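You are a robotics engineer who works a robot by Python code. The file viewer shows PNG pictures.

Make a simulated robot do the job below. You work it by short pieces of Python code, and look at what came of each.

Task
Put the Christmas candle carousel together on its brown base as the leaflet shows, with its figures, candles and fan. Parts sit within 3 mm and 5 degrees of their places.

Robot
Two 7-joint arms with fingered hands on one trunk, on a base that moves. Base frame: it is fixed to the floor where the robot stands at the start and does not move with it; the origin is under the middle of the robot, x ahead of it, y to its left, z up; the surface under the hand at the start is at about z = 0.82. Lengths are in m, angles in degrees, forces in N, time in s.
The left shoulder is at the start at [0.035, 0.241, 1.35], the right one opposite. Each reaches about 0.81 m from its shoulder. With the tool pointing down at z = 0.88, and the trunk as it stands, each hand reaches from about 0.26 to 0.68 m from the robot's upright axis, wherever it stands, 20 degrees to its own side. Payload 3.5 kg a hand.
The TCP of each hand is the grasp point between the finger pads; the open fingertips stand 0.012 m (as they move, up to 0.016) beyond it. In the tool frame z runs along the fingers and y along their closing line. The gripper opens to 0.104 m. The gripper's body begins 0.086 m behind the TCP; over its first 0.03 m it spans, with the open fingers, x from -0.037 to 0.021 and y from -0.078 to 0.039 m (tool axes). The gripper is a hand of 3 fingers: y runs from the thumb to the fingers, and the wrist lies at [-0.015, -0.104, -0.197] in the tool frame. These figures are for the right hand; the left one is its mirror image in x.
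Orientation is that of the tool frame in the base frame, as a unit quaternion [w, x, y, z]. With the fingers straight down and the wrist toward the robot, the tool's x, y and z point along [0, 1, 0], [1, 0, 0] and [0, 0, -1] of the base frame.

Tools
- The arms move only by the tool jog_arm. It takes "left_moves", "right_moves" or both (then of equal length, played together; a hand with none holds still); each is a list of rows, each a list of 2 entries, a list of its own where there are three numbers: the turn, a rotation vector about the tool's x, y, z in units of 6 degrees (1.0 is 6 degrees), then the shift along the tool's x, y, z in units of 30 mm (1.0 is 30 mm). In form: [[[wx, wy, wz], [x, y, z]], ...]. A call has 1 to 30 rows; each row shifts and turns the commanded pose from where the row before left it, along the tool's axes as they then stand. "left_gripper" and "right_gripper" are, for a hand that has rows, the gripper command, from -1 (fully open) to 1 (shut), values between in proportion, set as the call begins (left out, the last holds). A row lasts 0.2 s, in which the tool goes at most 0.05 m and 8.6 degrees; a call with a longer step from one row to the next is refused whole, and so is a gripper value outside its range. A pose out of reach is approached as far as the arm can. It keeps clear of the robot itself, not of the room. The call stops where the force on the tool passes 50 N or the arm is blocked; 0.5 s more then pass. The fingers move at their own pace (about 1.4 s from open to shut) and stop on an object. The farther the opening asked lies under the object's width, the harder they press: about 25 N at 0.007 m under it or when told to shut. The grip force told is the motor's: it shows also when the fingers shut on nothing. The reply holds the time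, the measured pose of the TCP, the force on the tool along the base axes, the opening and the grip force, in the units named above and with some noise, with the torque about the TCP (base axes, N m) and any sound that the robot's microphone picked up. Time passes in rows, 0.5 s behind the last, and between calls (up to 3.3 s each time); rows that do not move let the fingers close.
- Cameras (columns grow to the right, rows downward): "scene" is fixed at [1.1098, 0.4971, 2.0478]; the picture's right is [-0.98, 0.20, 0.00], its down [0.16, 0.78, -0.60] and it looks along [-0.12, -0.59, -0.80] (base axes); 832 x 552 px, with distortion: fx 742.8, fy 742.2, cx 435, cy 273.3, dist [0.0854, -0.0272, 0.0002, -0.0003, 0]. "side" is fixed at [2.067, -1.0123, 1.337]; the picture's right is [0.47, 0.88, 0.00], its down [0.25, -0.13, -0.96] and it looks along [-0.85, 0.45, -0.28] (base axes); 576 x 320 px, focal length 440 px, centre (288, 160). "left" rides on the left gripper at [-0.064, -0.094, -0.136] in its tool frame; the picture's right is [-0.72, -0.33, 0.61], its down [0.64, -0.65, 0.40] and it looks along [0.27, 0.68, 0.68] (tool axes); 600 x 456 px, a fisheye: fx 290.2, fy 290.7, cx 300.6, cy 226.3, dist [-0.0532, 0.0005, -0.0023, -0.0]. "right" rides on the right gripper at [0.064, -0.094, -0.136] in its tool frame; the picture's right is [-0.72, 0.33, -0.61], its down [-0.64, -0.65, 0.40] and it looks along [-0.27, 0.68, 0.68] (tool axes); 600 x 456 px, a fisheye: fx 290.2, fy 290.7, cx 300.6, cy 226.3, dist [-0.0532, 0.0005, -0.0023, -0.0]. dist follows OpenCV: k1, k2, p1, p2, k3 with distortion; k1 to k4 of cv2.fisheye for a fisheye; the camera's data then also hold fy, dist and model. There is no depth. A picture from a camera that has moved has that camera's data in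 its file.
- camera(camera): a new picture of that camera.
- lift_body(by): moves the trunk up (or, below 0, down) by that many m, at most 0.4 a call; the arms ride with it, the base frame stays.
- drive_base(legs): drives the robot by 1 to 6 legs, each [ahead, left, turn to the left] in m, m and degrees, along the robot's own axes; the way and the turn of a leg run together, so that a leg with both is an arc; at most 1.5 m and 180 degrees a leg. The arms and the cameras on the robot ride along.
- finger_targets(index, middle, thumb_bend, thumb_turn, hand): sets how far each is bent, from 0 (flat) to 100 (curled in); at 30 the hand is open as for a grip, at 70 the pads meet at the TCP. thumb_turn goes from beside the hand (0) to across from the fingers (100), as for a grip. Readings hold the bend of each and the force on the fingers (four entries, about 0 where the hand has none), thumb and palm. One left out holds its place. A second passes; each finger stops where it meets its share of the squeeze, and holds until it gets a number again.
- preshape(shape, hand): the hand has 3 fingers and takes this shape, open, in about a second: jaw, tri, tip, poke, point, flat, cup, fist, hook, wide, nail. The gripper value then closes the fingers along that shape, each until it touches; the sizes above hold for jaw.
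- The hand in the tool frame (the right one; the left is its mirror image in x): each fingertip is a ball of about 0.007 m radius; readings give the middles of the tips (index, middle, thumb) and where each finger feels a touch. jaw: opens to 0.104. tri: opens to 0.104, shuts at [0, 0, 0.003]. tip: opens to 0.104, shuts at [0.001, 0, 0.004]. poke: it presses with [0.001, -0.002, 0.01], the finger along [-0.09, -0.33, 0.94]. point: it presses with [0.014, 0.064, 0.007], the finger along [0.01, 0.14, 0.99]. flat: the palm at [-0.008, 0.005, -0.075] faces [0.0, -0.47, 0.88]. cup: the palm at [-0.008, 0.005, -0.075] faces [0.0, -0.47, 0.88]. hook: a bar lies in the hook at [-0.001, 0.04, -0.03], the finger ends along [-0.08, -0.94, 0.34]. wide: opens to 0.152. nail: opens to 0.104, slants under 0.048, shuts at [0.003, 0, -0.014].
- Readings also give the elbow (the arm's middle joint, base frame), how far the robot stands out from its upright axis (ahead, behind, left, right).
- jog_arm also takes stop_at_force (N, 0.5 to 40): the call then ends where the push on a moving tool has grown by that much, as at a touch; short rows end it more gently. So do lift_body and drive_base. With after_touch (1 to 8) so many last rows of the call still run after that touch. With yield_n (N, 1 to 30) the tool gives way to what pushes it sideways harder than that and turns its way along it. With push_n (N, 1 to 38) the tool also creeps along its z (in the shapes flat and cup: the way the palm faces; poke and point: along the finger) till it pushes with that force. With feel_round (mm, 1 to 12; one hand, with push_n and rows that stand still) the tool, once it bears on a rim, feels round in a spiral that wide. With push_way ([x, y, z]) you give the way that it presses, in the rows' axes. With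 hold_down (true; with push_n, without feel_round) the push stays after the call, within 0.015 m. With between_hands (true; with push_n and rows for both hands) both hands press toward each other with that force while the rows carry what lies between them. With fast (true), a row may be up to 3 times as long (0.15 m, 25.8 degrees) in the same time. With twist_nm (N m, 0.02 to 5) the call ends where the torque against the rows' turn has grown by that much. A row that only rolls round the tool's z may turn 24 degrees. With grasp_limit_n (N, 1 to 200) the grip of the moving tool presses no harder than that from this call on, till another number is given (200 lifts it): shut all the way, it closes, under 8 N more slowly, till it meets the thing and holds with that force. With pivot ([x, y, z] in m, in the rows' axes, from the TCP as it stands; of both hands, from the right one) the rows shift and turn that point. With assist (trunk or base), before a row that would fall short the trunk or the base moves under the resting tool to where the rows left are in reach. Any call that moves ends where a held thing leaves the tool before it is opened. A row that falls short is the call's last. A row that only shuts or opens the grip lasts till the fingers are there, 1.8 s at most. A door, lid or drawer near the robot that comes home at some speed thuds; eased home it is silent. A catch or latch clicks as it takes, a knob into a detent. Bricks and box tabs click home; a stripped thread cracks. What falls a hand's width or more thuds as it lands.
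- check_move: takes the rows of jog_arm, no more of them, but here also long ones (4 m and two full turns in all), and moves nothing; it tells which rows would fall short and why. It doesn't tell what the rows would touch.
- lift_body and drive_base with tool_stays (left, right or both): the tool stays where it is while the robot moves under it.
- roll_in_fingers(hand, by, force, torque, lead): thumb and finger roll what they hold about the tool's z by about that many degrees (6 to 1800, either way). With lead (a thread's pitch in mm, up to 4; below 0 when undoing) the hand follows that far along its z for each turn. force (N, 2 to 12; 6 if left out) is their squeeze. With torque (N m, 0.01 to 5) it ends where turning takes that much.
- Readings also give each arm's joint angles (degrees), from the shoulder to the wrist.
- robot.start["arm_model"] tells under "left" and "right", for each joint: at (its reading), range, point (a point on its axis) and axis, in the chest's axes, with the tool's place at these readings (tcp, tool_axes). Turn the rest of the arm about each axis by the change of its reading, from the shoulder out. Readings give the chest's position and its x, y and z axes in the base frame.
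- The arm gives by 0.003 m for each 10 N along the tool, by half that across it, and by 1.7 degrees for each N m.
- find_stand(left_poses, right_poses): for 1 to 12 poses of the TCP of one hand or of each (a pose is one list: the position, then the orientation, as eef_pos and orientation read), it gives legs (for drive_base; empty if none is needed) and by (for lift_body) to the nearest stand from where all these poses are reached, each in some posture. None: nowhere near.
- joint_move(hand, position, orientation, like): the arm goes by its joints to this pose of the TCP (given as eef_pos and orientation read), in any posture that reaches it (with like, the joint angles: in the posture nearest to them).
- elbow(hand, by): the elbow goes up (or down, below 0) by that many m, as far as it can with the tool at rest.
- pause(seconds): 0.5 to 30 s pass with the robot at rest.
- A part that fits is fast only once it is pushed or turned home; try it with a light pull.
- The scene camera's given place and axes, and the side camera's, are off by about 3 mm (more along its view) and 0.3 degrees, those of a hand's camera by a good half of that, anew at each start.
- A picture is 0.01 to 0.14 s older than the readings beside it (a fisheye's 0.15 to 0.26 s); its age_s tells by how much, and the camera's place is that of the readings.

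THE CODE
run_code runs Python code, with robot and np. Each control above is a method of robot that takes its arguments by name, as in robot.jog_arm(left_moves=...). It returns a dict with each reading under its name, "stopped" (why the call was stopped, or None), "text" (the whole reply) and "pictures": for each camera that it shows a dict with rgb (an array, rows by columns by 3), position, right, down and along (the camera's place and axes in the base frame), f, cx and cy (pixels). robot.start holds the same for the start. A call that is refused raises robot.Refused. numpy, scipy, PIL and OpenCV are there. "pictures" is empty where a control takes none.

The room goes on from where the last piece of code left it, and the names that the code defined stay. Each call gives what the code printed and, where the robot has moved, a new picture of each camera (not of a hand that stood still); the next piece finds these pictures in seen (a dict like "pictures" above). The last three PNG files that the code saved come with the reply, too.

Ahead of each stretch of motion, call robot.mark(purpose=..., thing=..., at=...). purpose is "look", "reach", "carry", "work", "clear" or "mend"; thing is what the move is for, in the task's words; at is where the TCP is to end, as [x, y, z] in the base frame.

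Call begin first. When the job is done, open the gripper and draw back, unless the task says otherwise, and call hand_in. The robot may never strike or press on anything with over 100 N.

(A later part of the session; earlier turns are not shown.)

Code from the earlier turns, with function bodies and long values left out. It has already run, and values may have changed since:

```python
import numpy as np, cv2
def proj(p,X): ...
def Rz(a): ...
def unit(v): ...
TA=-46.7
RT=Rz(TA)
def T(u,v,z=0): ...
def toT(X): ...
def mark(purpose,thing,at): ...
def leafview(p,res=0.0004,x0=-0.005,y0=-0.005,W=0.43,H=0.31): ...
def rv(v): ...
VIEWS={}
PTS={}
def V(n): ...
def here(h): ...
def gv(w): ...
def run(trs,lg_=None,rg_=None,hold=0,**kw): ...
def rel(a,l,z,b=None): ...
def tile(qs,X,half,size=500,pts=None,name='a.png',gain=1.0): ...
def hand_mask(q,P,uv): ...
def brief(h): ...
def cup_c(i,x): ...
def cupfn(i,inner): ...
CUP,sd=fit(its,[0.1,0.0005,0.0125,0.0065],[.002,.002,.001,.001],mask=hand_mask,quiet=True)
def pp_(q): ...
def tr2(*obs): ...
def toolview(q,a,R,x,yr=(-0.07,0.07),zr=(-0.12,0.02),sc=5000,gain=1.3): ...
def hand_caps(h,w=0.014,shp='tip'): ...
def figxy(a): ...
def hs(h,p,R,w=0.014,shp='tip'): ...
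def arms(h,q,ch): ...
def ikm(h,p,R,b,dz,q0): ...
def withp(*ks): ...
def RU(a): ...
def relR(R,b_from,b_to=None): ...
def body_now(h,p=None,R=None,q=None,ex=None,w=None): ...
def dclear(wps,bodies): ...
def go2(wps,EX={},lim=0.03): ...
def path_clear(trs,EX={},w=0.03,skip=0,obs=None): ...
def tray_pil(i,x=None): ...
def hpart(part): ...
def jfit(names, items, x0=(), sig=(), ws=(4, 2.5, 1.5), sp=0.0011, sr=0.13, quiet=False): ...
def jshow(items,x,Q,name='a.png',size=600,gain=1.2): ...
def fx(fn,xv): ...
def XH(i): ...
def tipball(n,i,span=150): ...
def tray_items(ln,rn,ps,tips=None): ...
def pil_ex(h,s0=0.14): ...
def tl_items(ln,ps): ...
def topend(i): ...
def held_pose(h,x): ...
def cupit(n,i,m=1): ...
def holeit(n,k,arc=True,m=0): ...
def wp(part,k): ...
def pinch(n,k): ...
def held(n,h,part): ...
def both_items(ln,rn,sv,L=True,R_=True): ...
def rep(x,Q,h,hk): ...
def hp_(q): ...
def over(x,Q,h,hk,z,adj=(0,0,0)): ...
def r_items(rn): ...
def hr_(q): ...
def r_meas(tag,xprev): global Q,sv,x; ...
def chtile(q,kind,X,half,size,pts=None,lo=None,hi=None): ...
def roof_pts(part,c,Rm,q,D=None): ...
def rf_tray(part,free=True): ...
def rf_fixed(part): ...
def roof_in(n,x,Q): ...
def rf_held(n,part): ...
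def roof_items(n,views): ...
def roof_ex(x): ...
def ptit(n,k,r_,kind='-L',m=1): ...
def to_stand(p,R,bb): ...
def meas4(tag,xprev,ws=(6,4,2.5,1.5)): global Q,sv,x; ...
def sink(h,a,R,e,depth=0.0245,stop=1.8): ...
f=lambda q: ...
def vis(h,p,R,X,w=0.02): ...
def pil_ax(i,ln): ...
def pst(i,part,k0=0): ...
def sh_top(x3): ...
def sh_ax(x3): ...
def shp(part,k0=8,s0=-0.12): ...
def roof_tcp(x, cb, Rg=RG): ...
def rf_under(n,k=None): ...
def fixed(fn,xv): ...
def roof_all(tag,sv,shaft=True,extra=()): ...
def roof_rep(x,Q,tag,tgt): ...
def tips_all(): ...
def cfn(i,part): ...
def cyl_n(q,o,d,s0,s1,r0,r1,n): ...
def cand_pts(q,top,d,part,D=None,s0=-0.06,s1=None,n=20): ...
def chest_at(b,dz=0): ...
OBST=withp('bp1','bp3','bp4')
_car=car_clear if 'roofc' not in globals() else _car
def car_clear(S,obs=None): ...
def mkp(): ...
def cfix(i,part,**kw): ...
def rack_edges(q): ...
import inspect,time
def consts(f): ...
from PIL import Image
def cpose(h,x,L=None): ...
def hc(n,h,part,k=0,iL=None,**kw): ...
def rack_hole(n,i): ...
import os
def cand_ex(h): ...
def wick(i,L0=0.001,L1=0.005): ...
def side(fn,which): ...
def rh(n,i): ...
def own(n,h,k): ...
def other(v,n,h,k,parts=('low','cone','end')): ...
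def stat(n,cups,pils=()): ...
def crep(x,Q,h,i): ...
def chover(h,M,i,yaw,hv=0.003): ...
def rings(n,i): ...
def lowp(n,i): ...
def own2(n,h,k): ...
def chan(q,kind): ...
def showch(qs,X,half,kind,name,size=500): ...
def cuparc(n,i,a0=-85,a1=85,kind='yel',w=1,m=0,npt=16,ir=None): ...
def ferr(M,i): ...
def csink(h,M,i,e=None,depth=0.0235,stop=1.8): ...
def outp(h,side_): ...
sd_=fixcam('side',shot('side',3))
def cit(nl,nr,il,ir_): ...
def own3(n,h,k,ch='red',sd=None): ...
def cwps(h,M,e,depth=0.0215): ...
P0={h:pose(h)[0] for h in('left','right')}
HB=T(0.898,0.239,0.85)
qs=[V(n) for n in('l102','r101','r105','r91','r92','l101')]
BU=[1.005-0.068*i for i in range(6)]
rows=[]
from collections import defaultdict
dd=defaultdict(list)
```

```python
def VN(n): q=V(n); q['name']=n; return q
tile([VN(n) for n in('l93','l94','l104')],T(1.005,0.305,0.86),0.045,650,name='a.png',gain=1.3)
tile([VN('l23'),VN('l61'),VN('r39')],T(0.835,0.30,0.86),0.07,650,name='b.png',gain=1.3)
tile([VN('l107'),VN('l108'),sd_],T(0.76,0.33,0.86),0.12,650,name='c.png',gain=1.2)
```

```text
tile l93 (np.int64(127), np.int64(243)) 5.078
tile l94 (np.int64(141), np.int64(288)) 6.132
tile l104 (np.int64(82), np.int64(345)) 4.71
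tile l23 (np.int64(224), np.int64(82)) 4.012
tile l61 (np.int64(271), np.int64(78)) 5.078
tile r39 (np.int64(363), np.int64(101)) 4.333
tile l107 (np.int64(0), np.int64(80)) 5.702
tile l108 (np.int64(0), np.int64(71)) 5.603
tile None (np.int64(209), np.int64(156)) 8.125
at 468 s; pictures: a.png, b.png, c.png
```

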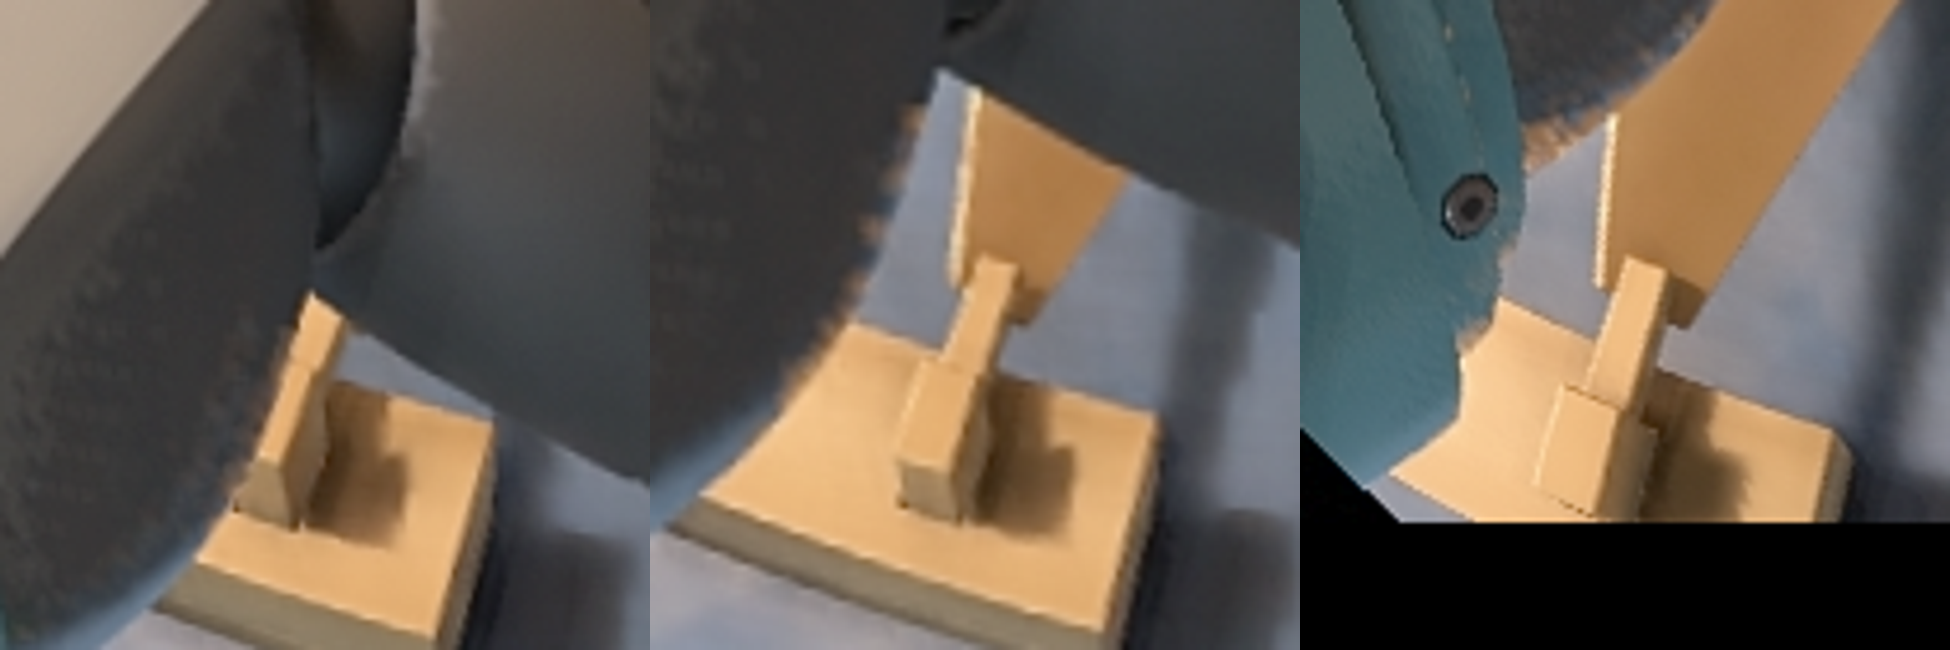

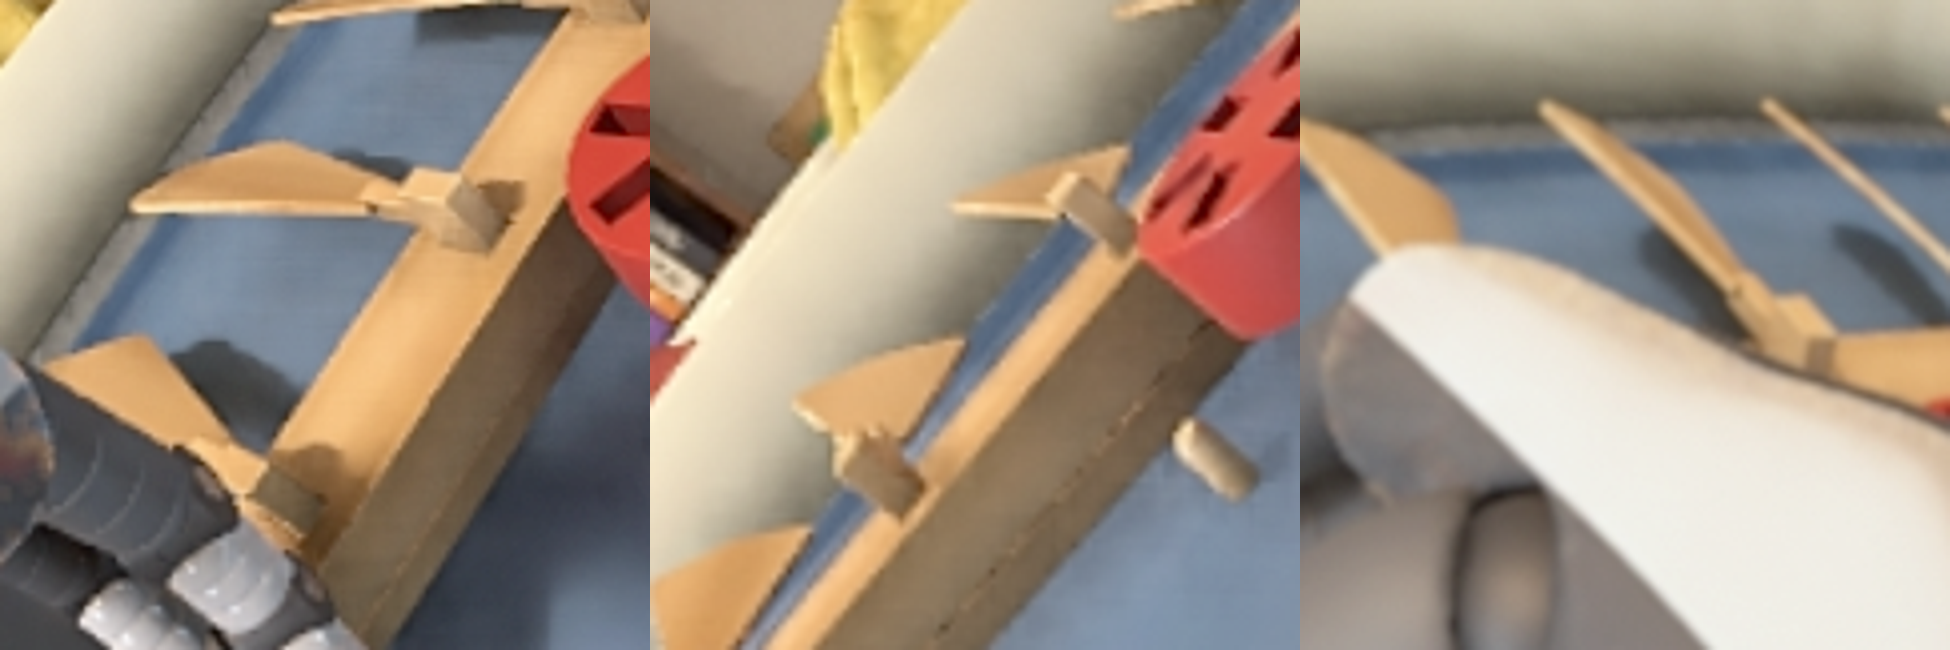

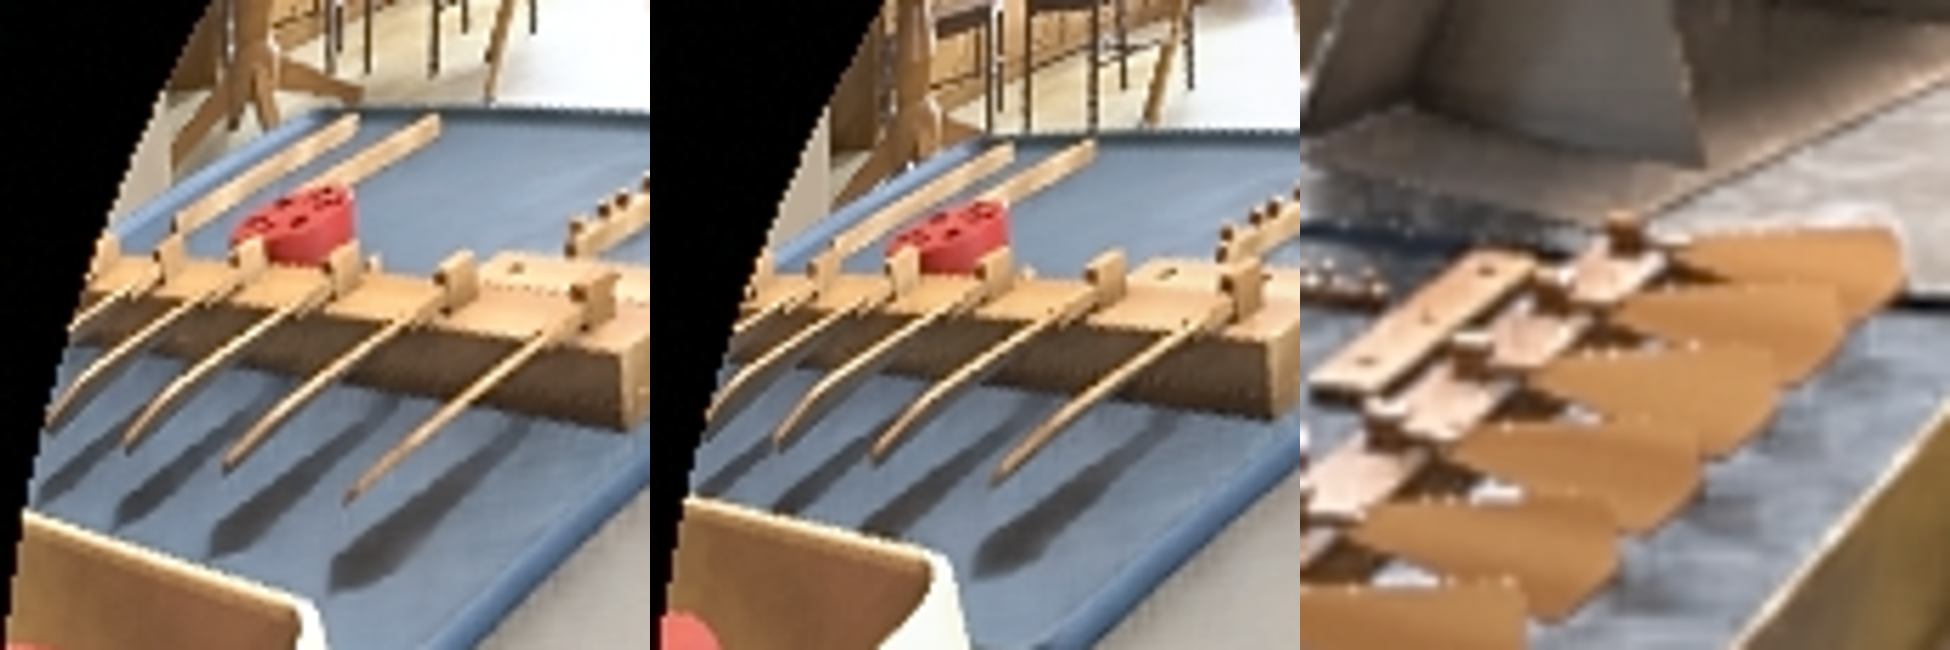

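```python
LC=T(0.332,0.175,0.955); nrm=unit(np.cross(T(0.555,0.194,1.083)-T(0.149,0.296,1.083),T(0.109,0.155,0.825)-T(0.149,0.296,1.083))); nrm*=np.sign(nrm[2])
o=[]
for n in VIEWS:
    q=V(n); v_=q['position']-LC; d=np.linalg.norm(v_); uv=proj(q,LC)
    if v_@nrm>0.1 and -v_@q['along']/d>0.5: o.append((round(d,2),round(v_@nrm/d,2),n,uv.round().tolist()))
print(sorted(o)[:12])
```

```text
[(np.float64(0.35), np.float64(0.97), 'l1', [325.0, 136.0]), (np.float64(0.38), np.float64(0.75), 'r1', [141.0, 125.0]), (np.float64(0.41), np.float64(0.62), 'l37', [208.0, 289.0]), (np.float64(0.44), np.float64(0.58), 'l77', [83.0, 350.0]), (np.float64(0.44), np.float64(0.58), 'l78', [83.0, 350.0]), (np.float64(0.44), np.float64(0.58), 'l79', [83.0, 350.0]), (np.float64(0.45), np.float64(0.44), 'r0', [369.0, 309.0]), (np.float64(0.51), np.float64(0.2), 'l4', [60.0, 333.0]), (np.float64(0.51), np.float64(0.22), 'l3', [71.0, 337.0]), (np.float64(0.52), np.float64(0.2), 'l42', [92.0, 343.0]), (np.float64(0.53), np.float64(0.22), 'l5', [85.0, 326.0]), (np.float64(0.53), np.float64(0.29), 'l57', [188.0, 381.0])]
at 468 s; pictures: none, as the robot has not moved
```

```python
im=leafview(V('l1'),0.00025)
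im=im if isinstance(im,Image.Image) else Image.fromarray(np.array(im).astype(np.uint8))
im.save('a.png'); print(im.size)
```

```text
(1720, 1240)
at 468 s; pictures: a.png
```

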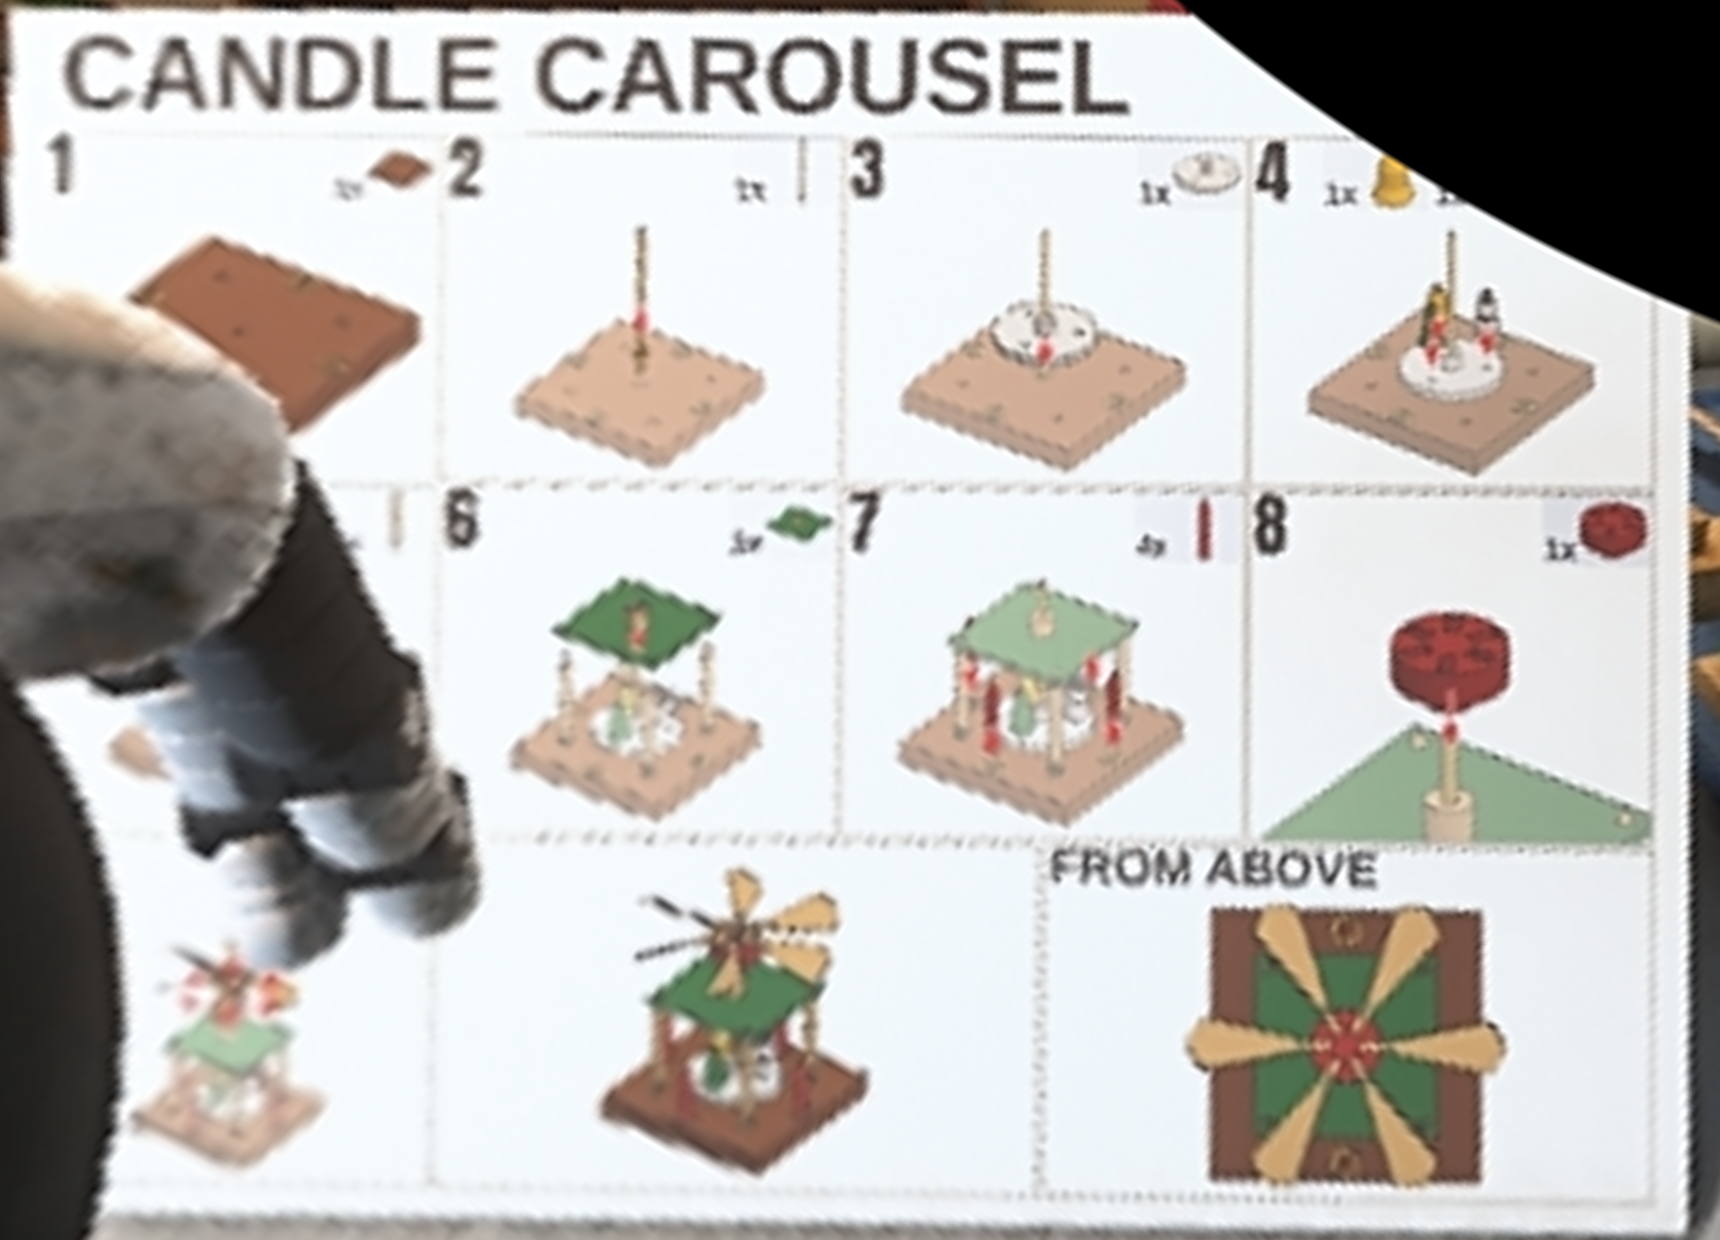

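```python
# register the candle-trip views on the candle rack
nm=['l94','l104','r91','r102','l102','r92','r103','l103']
items=[rh('l94',0),rh('l94',1),rh('l104',1),rh('l104',2),rh('r102',0),rh('r102',1),rh('l102',0),rh('l102',1),rh('r92',0),rh('r103',0),rh('r103',1),rh('r103',2),rh('l103',0),rh('l103',1),rh('l103',2),('r91','RG',cfix(3,'cone'),0),('r91','RG',cfix(0,'cone'),0),('l104','RG',cfix(3,'cone'),0),('l102','RG',cfix(3,'body'),0),('r102','RG',cfix(3,'cone'),0)]
_,QB=jfit(nm,items,ws=(3,2,1.5))
def tp(n,x_,y_):
    o,sc,off={'l104':((82,345),4.71,1300),'l94':((141,288),6.132,650),'r102':((128,320),4.924,650),'r91':((146,239),5.508,0),'l102':((302,248),7.386,1300)}[n]
    return (QB[n],(o[0]+(x_-off+0.5)/sc-0.5,o[1]+(y_+0.5)/sc-0.5))
print('BL'); tr2(tp('l104',1537,480),tp('l94',899,457),tp('r91',257,473),tp('l102',1620,462))
print('BR'); tr2(tp('l104',1597,515),tp('l94',948,472),tp('r91',293,481),tp('l102',1672,472))
print('FR'); tr2(tp('l104',1621,410),tp('l94',971,372),tp('r91',307,392),tp('l102',1675,388))
print('FL'); tr2(tp('l104',1563,384),tp('l94',920,360),tp('r91',268,388),tp('r102',910,421))
print('botBL'); tr2(tp('l94',908,510),tp('r91',310,540))
print('botBR'); tr2(tp('l94',957,526),tp('r91',350,535))
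print('armFL'); tr2(tp('l104',1623,256),tp('l94',978,256),tp('r91',312,301),tp('r102',953,301),tp('l102',1603,297))
print('armFR'); tr2(tp('l104',1667,270),tp('l94',1017,266),tp('r91',340,299),tp('r102',985,302),tp('l102',1648,297))
print('vaneL'); tr2(tp('l104',1597,287),tp('l94',950,282),tp('r91',293,332),tp('r102',940,340),tp('l102',1597,328))
print('vaneR'); tr2(tp('l104',1688,328),tp('l94',1025,325),tp('r91',370,352),tp('r102',1022,352))
tile([QB[n] for n in('r102','l102','r103')],T(1.0,0.345,0.858),0.075,650,name='a.png',gain=1.2)
```

```text
jfit ['14/16', '15/16', '11/16', '9/16', '16/16', '14/16', '16/16', '16/16', '16/16', '16/16', '16/16', '16/16', '16/16', '16/16', '16/16', '12/14', '7/14', '13/14', '40/40', '12/14']
  l94 [ 0.3  0.3 -1.3] [ 0.  0. -0.] sd [0.4 0.3 0.9]
  l104 [ 0.4  0.5 -1.2] [-0.   -0.02  0.01] sd [0.2 0.1 0.7]
  r91 [ 0.6  0.2 -0. ] [-0.02  0.01  0.02] sd [0.5 0.8 1.1]
  r102 [ 0.6  1.4 -1.1] [-0.05  0.05  0.03] sd [0.2 0.2 0.7]
  l102 [ 1.3  0.9 -0.4] [0.07 0.04 0.11] sd [0.7 0.4 0.8]
  r92 [ 0.5 -0.3 -0.5] [ 0.   -0.02  0.  ] sd [0.4 0.5 1. ]
  r103 [ 0.2 -0.2 -2.3] [ 0.02 -0.01 -0.02] sd [0.2 0.3 0.6]
  l103 [ 0.7  0.5 -0. ] [ 0.01 -0.   -0.03] sd [0.7 0.4 0.8]
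BL
tri [1.0023 0.2807 0.8659] miss mm [0.4, 0.4, 0.5, 0.4]
BR
tri [1.0092 0.2796 0.8667] miss mm [1.0, 0.6, 1.4, 0.4]
FR
tri [1.0092 0.2938 0.8676] miss mm [0.9, 1.2, 1.0, 0.9]
FL
tri [1.002  0.2943 0.8672] miss mm [0.7, 0.8, 0.5, 0.3]
botBL
tri [1.0027 0.2784 0.8522] miss mm [0.2, 0.2]
botBR
tri [1.0094 0.2782 0.8525] miss mm [0.1, 0.1]
armFL
tri [1.0026 0.3149 0.8605] miss mm [0.6, 0.3, 0.9, 0.3, 0.5]
armFR
tri [1.0085 0.3144 0.8619] miss mm [0.4, 0.4, 0.4, 0.1, 0.5]
vaneL
tri [1.0009 0.3089 0.8609] miss mm [0.4, 0.7, 0.8, 0.2, 0.9]
vaneR
tri [1.0107 0.3092 0.8546] miss mm [0.8, 0.3, 0.3, 0.2]
tile r102 (np.int64(99), np.int64(253)) 3.495
tile l102 (np.int64(279), np.int64(208)) 5.328
tile r103 (np.int64(143), np.int64(291)) 4.062
at 468 s; pictures: a.png
```

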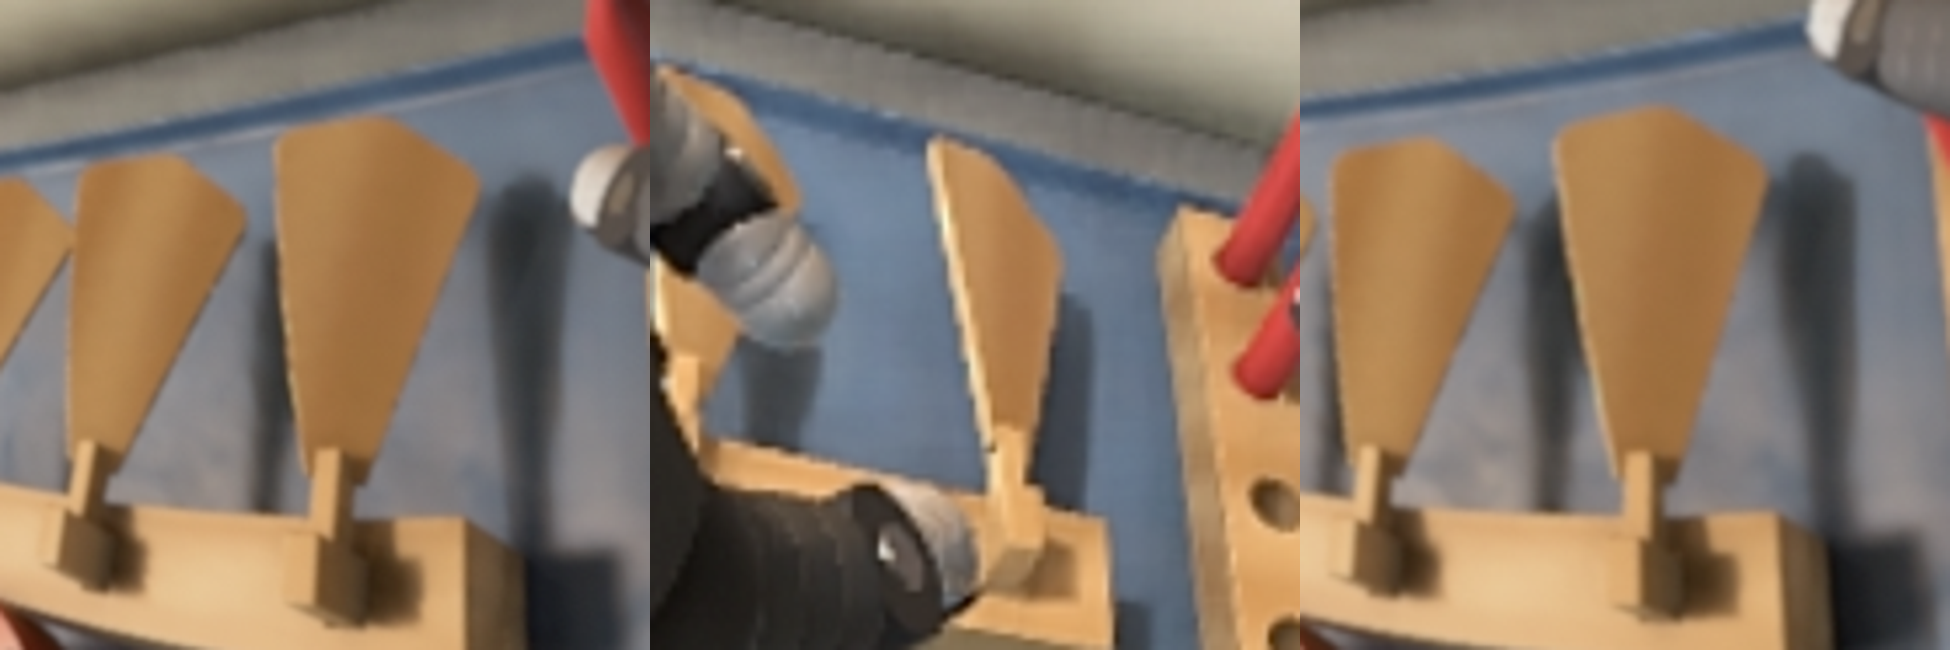

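```python
import re
src=''.join(open(f).read()+'\n' for f in('lib.py','lib2.py','lib3.py','lib4.py','lib5.py'))
def psrc(n):
    m=list(re.finditer(r'^def %s\(.*?(?=^\S)'%n,src+'\nX',re.S|re.M))
    print(m[-1].group(0).rstrip() if m else 'none '+n)
for n in('seg_pts','circ_pts','rim_pts','cyl_pts','cat','edge_search','overlay','TR','plan','timeline','sample','run','jog','drive','legs_to','shape','ik','clear_env','V','snap','fixcam','crop'): psrc(n)
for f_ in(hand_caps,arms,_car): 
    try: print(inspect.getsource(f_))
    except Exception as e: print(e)
```

```text
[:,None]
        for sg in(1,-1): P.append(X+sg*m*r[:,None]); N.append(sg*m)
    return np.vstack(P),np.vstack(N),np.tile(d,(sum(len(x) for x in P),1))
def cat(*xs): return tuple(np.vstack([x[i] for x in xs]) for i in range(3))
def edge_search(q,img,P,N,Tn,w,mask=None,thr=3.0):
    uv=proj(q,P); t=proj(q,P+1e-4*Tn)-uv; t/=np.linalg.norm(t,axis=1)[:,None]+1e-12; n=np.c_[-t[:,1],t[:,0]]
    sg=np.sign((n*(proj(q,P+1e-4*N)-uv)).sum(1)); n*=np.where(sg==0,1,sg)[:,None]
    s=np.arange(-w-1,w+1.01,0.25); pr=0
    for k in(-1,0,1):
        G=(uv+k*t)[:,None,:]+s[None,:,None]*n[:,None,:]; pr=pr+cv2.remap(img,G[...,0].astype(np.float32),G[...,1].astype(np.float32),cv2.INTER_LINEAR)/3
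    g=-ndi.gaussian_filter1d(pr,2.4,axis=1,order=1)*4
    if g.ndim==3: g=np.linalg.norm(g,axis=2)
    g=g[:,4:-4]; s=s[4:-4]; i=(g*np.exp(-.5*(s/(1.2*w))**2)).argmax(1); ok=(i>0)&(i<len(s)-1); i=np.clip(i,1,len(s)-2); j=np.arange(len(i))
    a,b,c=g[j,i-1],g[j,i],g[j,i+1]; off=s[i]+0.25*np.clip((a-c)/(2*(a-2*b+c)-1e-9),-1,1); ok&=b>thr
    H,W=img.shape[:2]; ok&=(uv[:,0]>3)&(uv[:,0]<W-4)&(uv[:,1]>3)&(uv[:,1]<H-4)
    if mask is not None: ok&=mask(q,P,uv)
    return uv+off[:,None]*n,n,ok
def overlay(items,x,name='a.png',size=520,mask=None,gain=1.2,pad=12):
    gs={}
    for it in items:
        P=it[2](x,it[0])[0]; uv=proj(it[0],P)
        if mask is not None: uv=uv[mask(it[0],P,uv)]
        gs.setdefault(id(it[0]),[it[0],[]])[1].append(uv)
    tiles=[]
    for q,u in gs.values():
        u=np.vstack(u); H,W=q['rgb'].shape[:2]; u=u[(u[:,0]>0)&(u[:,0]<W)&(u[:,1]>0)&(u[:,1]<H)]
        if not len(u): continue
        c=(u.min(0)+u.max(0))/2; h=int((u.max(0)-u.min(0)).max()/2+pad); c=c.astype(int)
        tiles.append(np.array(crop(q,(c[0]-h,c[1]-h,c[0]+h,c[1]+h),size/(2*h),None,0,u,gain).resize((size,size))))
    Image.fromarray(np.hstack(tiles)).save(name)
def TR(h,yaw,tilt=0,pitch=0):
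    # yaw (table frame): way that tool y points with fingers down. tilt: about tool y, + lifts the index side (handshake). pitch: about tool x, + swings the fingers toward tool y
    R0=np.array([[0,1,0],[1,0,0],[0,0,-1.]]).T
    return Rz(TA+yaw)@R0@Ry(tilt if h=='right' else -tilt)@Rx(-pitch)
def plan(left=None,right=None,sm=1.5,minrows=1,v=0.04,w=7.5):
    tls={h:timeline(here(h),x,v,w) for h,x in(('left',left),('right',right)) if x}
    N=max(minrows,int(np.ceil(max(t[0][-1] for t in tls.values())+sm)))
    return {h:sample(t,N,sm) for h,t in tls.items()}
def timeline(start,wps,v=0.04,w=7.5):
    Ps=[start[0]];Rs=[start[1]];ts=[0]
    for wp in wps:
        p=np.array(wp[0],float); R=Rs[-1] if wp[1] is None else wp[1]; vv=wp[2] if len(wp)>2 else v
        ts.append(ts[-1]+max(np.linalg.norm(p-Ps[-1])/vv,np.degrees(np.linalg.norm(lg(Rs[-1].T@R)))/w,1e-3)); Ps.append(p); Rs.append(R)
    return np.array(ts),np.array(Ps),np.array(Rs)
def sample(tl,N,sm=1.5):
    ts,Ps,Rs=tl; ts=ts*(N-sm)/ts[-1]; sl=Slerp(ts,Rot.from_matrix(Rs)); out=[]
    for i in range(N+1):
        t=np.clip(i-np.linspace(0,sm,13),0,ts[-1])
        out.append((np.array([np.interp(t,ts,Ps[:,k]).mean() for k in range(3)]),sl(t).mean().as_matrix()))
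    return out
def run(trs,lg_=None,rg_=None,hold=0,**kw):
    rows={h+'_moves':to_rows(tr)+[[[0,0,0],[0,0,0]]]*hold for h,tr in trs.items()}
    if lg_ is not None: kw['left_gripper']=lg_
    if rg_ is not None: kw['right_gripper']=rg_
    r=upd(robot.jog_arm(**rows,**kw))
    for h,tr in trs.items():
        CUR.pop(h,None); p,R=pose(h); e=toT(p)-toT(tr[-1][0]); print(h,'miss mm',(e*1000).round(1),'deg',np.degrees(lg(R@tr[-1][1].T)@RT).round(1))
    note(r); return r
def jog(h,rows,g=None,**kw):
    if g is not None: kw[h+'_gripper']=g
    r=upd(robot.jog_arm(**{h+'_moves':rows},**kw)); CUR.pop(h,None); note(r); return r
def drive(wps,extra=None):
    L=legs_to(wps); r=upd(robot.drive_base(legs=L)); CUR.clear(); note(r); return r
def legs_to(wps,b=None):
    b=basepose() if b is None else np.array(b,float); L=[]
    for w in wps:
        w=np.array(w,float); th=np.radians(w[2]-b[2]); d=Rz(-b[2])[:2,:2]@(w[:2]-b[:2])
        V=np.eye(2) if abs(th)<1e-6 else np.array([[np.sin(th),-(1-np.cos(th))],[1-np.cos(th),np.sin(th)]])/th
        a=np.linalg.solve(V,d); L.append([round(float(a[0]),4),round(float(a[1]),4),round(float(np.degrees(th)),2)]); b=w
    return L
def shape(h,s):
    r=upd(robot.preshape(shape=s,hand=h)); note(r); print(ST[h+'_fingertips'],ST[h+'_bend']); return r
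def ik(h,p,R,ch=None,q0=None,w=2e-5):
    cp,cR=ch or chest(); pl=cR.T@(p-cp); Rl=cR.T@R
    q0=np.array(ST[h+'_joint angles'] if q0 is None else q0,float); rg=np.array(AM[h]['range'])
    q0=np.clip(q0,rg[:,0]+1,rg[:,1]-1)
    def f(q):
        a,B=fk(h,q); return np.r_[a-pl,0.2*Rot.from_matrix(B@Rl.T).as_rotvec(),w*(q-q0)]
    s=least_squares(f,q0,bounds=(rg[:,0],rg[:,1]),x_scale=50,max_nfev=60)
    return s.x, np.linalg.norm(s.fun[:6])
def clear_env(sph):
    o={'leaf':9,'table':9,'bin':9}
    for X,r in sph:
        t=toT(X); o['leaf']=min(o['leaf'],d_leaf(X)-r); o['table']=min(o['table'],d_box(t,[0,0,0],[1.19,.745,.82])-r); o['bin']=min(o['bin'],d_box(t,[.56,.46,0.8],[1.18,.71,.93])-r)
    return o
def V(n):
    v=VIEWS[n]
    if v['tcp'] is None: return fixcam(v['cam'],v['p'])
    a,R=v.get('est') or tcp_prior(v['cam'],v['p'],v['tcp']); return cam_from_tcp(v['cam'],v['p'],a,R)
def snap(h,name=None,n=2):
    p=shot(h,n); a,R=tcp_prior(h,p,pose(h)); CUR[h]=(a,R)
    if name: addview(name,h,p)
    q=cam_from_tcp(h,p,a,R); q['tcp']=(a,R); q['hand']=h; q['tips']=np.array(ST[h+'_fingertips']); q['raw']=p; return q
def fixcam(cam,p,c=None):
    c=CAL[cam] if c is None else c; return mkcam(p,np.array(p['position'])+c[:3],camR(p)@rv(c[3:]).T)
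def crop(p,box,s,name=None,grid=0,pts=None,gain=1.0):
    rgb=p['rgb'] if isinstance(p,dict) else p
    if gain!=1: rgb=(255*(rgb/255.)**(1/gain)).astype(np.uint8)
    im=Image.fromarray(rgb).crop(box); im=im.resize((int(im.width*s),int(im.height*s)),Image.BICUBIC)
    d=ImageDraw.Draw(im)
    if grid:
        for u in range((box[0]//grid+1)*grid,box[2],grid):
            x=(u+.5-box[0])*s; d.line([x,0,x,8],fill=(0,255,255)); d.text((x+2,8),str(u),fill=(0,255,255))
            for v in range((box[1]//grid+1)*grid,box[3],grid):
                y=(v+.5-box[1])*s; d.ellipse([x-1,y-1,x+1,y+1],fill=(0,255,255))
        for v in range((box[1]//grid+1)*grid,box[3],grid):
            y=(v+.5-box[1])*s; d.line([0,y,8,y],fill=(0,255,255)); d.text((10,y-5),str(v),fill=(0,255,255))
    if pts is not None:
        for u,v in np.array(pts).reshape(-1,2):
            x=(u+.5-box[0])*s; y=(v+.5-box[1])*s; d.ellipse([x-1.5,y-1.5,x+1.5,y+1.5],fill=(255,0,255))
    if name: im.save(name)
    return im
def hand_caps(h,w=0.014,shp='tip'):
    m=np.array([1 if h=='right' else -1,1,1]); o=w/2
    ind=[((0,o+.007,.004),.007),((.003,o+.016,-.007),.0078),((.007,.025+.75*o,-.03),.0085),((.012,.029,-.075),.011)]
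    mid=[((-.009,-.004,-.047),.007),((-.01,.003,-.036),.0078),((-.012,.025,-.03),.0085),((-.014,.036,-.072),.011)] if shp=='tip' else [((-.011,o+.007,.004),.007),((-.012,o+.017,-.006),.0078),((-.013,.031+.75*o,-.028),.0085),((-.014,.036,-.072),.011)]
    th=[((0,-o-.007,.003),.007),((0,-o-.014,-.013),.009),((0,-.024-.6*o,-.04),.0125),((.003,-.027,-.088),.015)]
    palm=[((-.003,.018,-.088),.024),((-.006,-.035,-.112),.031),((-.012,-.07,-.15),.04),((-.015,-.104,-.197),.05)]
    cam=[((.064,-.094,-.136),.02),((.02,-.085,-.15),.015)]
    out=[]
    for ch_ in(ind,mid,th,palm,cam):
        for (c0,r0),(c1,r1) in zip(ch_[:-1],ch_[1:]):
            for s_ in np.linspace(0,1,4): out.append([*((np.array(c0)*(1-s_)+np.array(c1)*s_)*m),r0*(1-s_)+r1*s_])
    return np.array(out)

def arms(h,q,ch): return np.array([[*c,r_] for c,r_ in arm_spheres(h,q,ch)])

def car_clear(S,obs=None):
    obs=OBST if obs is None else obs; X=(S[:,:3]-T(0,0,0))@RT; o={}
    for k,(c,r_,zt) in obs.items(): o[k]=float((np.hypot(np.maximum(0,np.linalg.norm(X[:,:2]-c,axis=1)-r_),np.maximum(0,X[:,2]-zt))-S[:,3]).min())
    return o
at 468 s; pictures: none, as the robot has not moved
```

```python
BN=['a','b','c','za','zb','Xe','X0','c0','X1','c1','X2','c2','phi','zv','t']
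BP=np.array([0.007,0.0035,0.003,0.006,0.012,0.028,0.022,0.0065,0.100,0.023,0.114,0.008,np.radians(35),0.009,0.002]); BLT=0.033
def boxp(x0,x1,y,z0,z1): o=np.array([[x0,-y],[x1,-y],[x1,y],[x0,y]]); return np.vstack([np.c_[o,np.full(4,z0)],np.c_[o,np.full(4,z1)]])
def bparts(B,LT=None):
    a,b,c,za,zb,Xe,X0,c0,X1,c1,X2,c2,phi,zv,t=B; e=np.array([0,np.cos(phi),np.sin(phi)]); m=np.array([0,-np.sin(phi),np.cos(phi)])
    o=np.array([np.array([X,0,-zv])+s_*e for X,s_ in((X0,-c0),(X1,-c1),(X2,-c2),(X2,c2),(X1,c1),(X0,c0))])
    return [boxp(-a,a,b,-(BLT if LT is None else LT),0),boxp(a-0.002,Xe,c,-zb,-za),np.vstack([o-m*t/2,o+m*t/2])]
def pfaces(Vx):
    n=len(Vx)//2; c=Vx.mean(0); F=[list(range(n)),list(range(n,2*n))]+[[i,(i+1)%n,n+(i+1)%n,n+i] for i in range(n)]; N=[]
    for f_ in F:
        nn=unit(np.cross(Vx[f_[1]]-Vx[f_[0]],Vx[f_[2]]-Vx[f_[1]])); N.append(nn*np.sign(nn@(Vx[f_[0]]-c)))
    N=np.array(N); d=np.array([N[k]@Vx[f_[0]] for k,f_ in enumerate(F)])
    E=[(i,(i+1)%n,0,2+i) for i in range(n)]+[(n+i,n+(i+1)%n,1,2+i) for i in range(n)]+[(i,n+i,2+i,2+(i-1)%n) for i in range(n)]
    return N,d,E
def hits(P,cam,N,d,shrink=0.0002):
    D=cam-P; num=(d-shrink)[None]-P@N.T; den=D@N.T; t=num/np.where(abs(den)<1e-12,1e-12,den)
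    t0=np.maximum(np.where(den<0,t,-9).max(1),0); t1=np.minimum(np.where(den>0,t,9).min(1),1); return t0<t1
def sph_hits(P,cam,S):
    if S is None or not len(S): return np.zeros(len(P),bool)
    v=P-cam; L=np.linalg.norm(v,axis=1); v=v/L[:,None]; C=S[:,:3]-cam; t=v@C.T; d2=(C**2).sum(1)[None]-t**2
    return ((d2<S[:,3][None]**2)&(t<L[:,None]+0.002)&(t>0.02)).any(1)
def dense_hand(h,tcp,w,tips=None,pad=0.0012):
    C=hand_caps(h,w,'tip')[:-4]; out=[]
    for i in range(0,len(C),4):
        for s_ in np.linspace(0,1,9): out.append(C[i]*(1-s_)+C[i+3]*s_)
    C=np.array(out); m=np.array([1 if h=='right' else -1,1,1])
    ex=[((0.002,-0.036+0.55*(0.007-w/2),-0.040),.0115),((0.004,-0.034+0.3*(0.007-w/2),-0.060),.017),((0.003,-0.03,-0.074),.021),((0.002,-0.024,-0.088),.025),((0,0.02,-0.075),.022)]
    C=np.vstack([C,[[*(np.array(c)*m),r_] for c,r_ in ex]]); return np.c_[tcp[0]+C[:,:3]@tcp[1].T,C[:,3]+pad]
def pick_edges(parts,o,R,cam,occ=(),S=None,step=0.0025,sil_only=(2,),margin=0.0012,use=None):
    # which edge points of the prisms are seen from cam; returns (part,i,j,frac,normal) rows
    W=[o+p@R.T for p in parts]; FF=[pfaces(w) for w in W]; sel=[]
    for k,(w,(N,d,E)) in enumerate(zip(W,FF)):
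        if use is not None and k not in use: continue
        for i,j,f1,f2 in E:
            L=np.linalg.norm(w[j]-w[i]); v=unit(cam-(w[i]+w[j])/2); a1,a2=N[f1]@v,N[f2]@v
            if max(a1,a2)<0.02 or L<2.5*margin: continue
            sil=min(a1,a2)<=0.0
            if not sil and (k in sil_only or min(a1,a2)<0.25): continue
            if np.linalg.norm(np.cross(unit(w[j]-w[i]),v))<0.3: continue
            n=max(2,int((L-2*margin)/(step*(2 if L>0.04 else 1)))+1); fr=np.linspace(margin/L,1-margin/L,n); P=w[i]+np.outer(fr,w[j]-w[i]); hid=sph_hits(P,cam,S)
            for kk,(N2,d2,_) in enumerate(FF):
                if kk!=k: hid|=hits(P,cam,N2,d2,-0.0004)
            for N2,d2,_ in occ: hid|=hits(P,cam,N2,d2,-0.0004)
            nn=unit(np.cross(w[j]-w[i],v)); nn*=np.sign(nn@(N[f1]+N[f2])+1e-9)
            sel+=[(k,i,j,f_,R.T@nn) for f_,h_ in zip(fr,hid) if not h_]
    return sel
def edge_pts(parts,o,R,sel):
    A=np.array([parts[k][i] for k,i,j,f_,n in sel]); B_=np.array([parts[k][j] for k,i,j,f_,n in sel]); f_=np.array([s_[3] for s_ in sel])[:,None]
    Tn=B_-A; return o+(A+f_*Tn)@R.T,np.array([s_[4] for s_ in sel])@R.T,(Tn/np.linalg.norm(Tn,axis=1)[:,None])@R.T
def tbox(u0,u1,v0,v1,z0,z1): return pfaces(np.array([T(u_,v_,z_) for z_ in(z0,z1) for u_,v_ in((u0,v0),(u1,v0),(u1,v1),(u0,v1))]))
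RACKB=[tbox(0.64,1.03,0.271,0.301,0.82,0.852)]
def btray(p): return T(*p[:3]),Rz(TA+90)@rv(np.array(p[3:6]))
def qhand(q):
    return dense_hand(q['hand'],q['tcp'],max(0.0,q['tips'][0][1]-q['tips'][2][1]-0.014))
p0=np.array([1.0057,0.287,0.867,0,0,0]); items=[]
for n in nm:
    sel=pick_edges(bparts(BP),*btray(p0),QB[n]['position'],RACKB,qhand(QB[n]))
    if len(sel)>3: items.append((n,'col',(lambda x,q,Q,sel=sel:edge_pts(bparts(x[6:21]),*btray(x[:6]),sel)),0))
anch=[rh('l94',0),rh('l94',1),rh('l104',1),rh('l104',2),rh('r102',0),rh('r102',1),rh('l102',0),rh('l102',1),rh('r92',0),rh('r103',0),rh('r103',1),rh('r103',2),rh('l103',0),rh('l103',1),rh('l103',2),('r91','RG',cfix(3,'cone'),0),('l104','RG',cfix(3,'cone'),0),('l102','RG',cfix(3,'body'),0),('r102','RG',cfix(3,'cone'),0)]
jshow(items[:4],np.r_[p0,BP],QB,size=500,name='a.png'); jshow(items[4:],np.r_[p0,BP],QB,size=500,name='b.png')
```

```text
at 468 s; pictures: a.png, b.png
```

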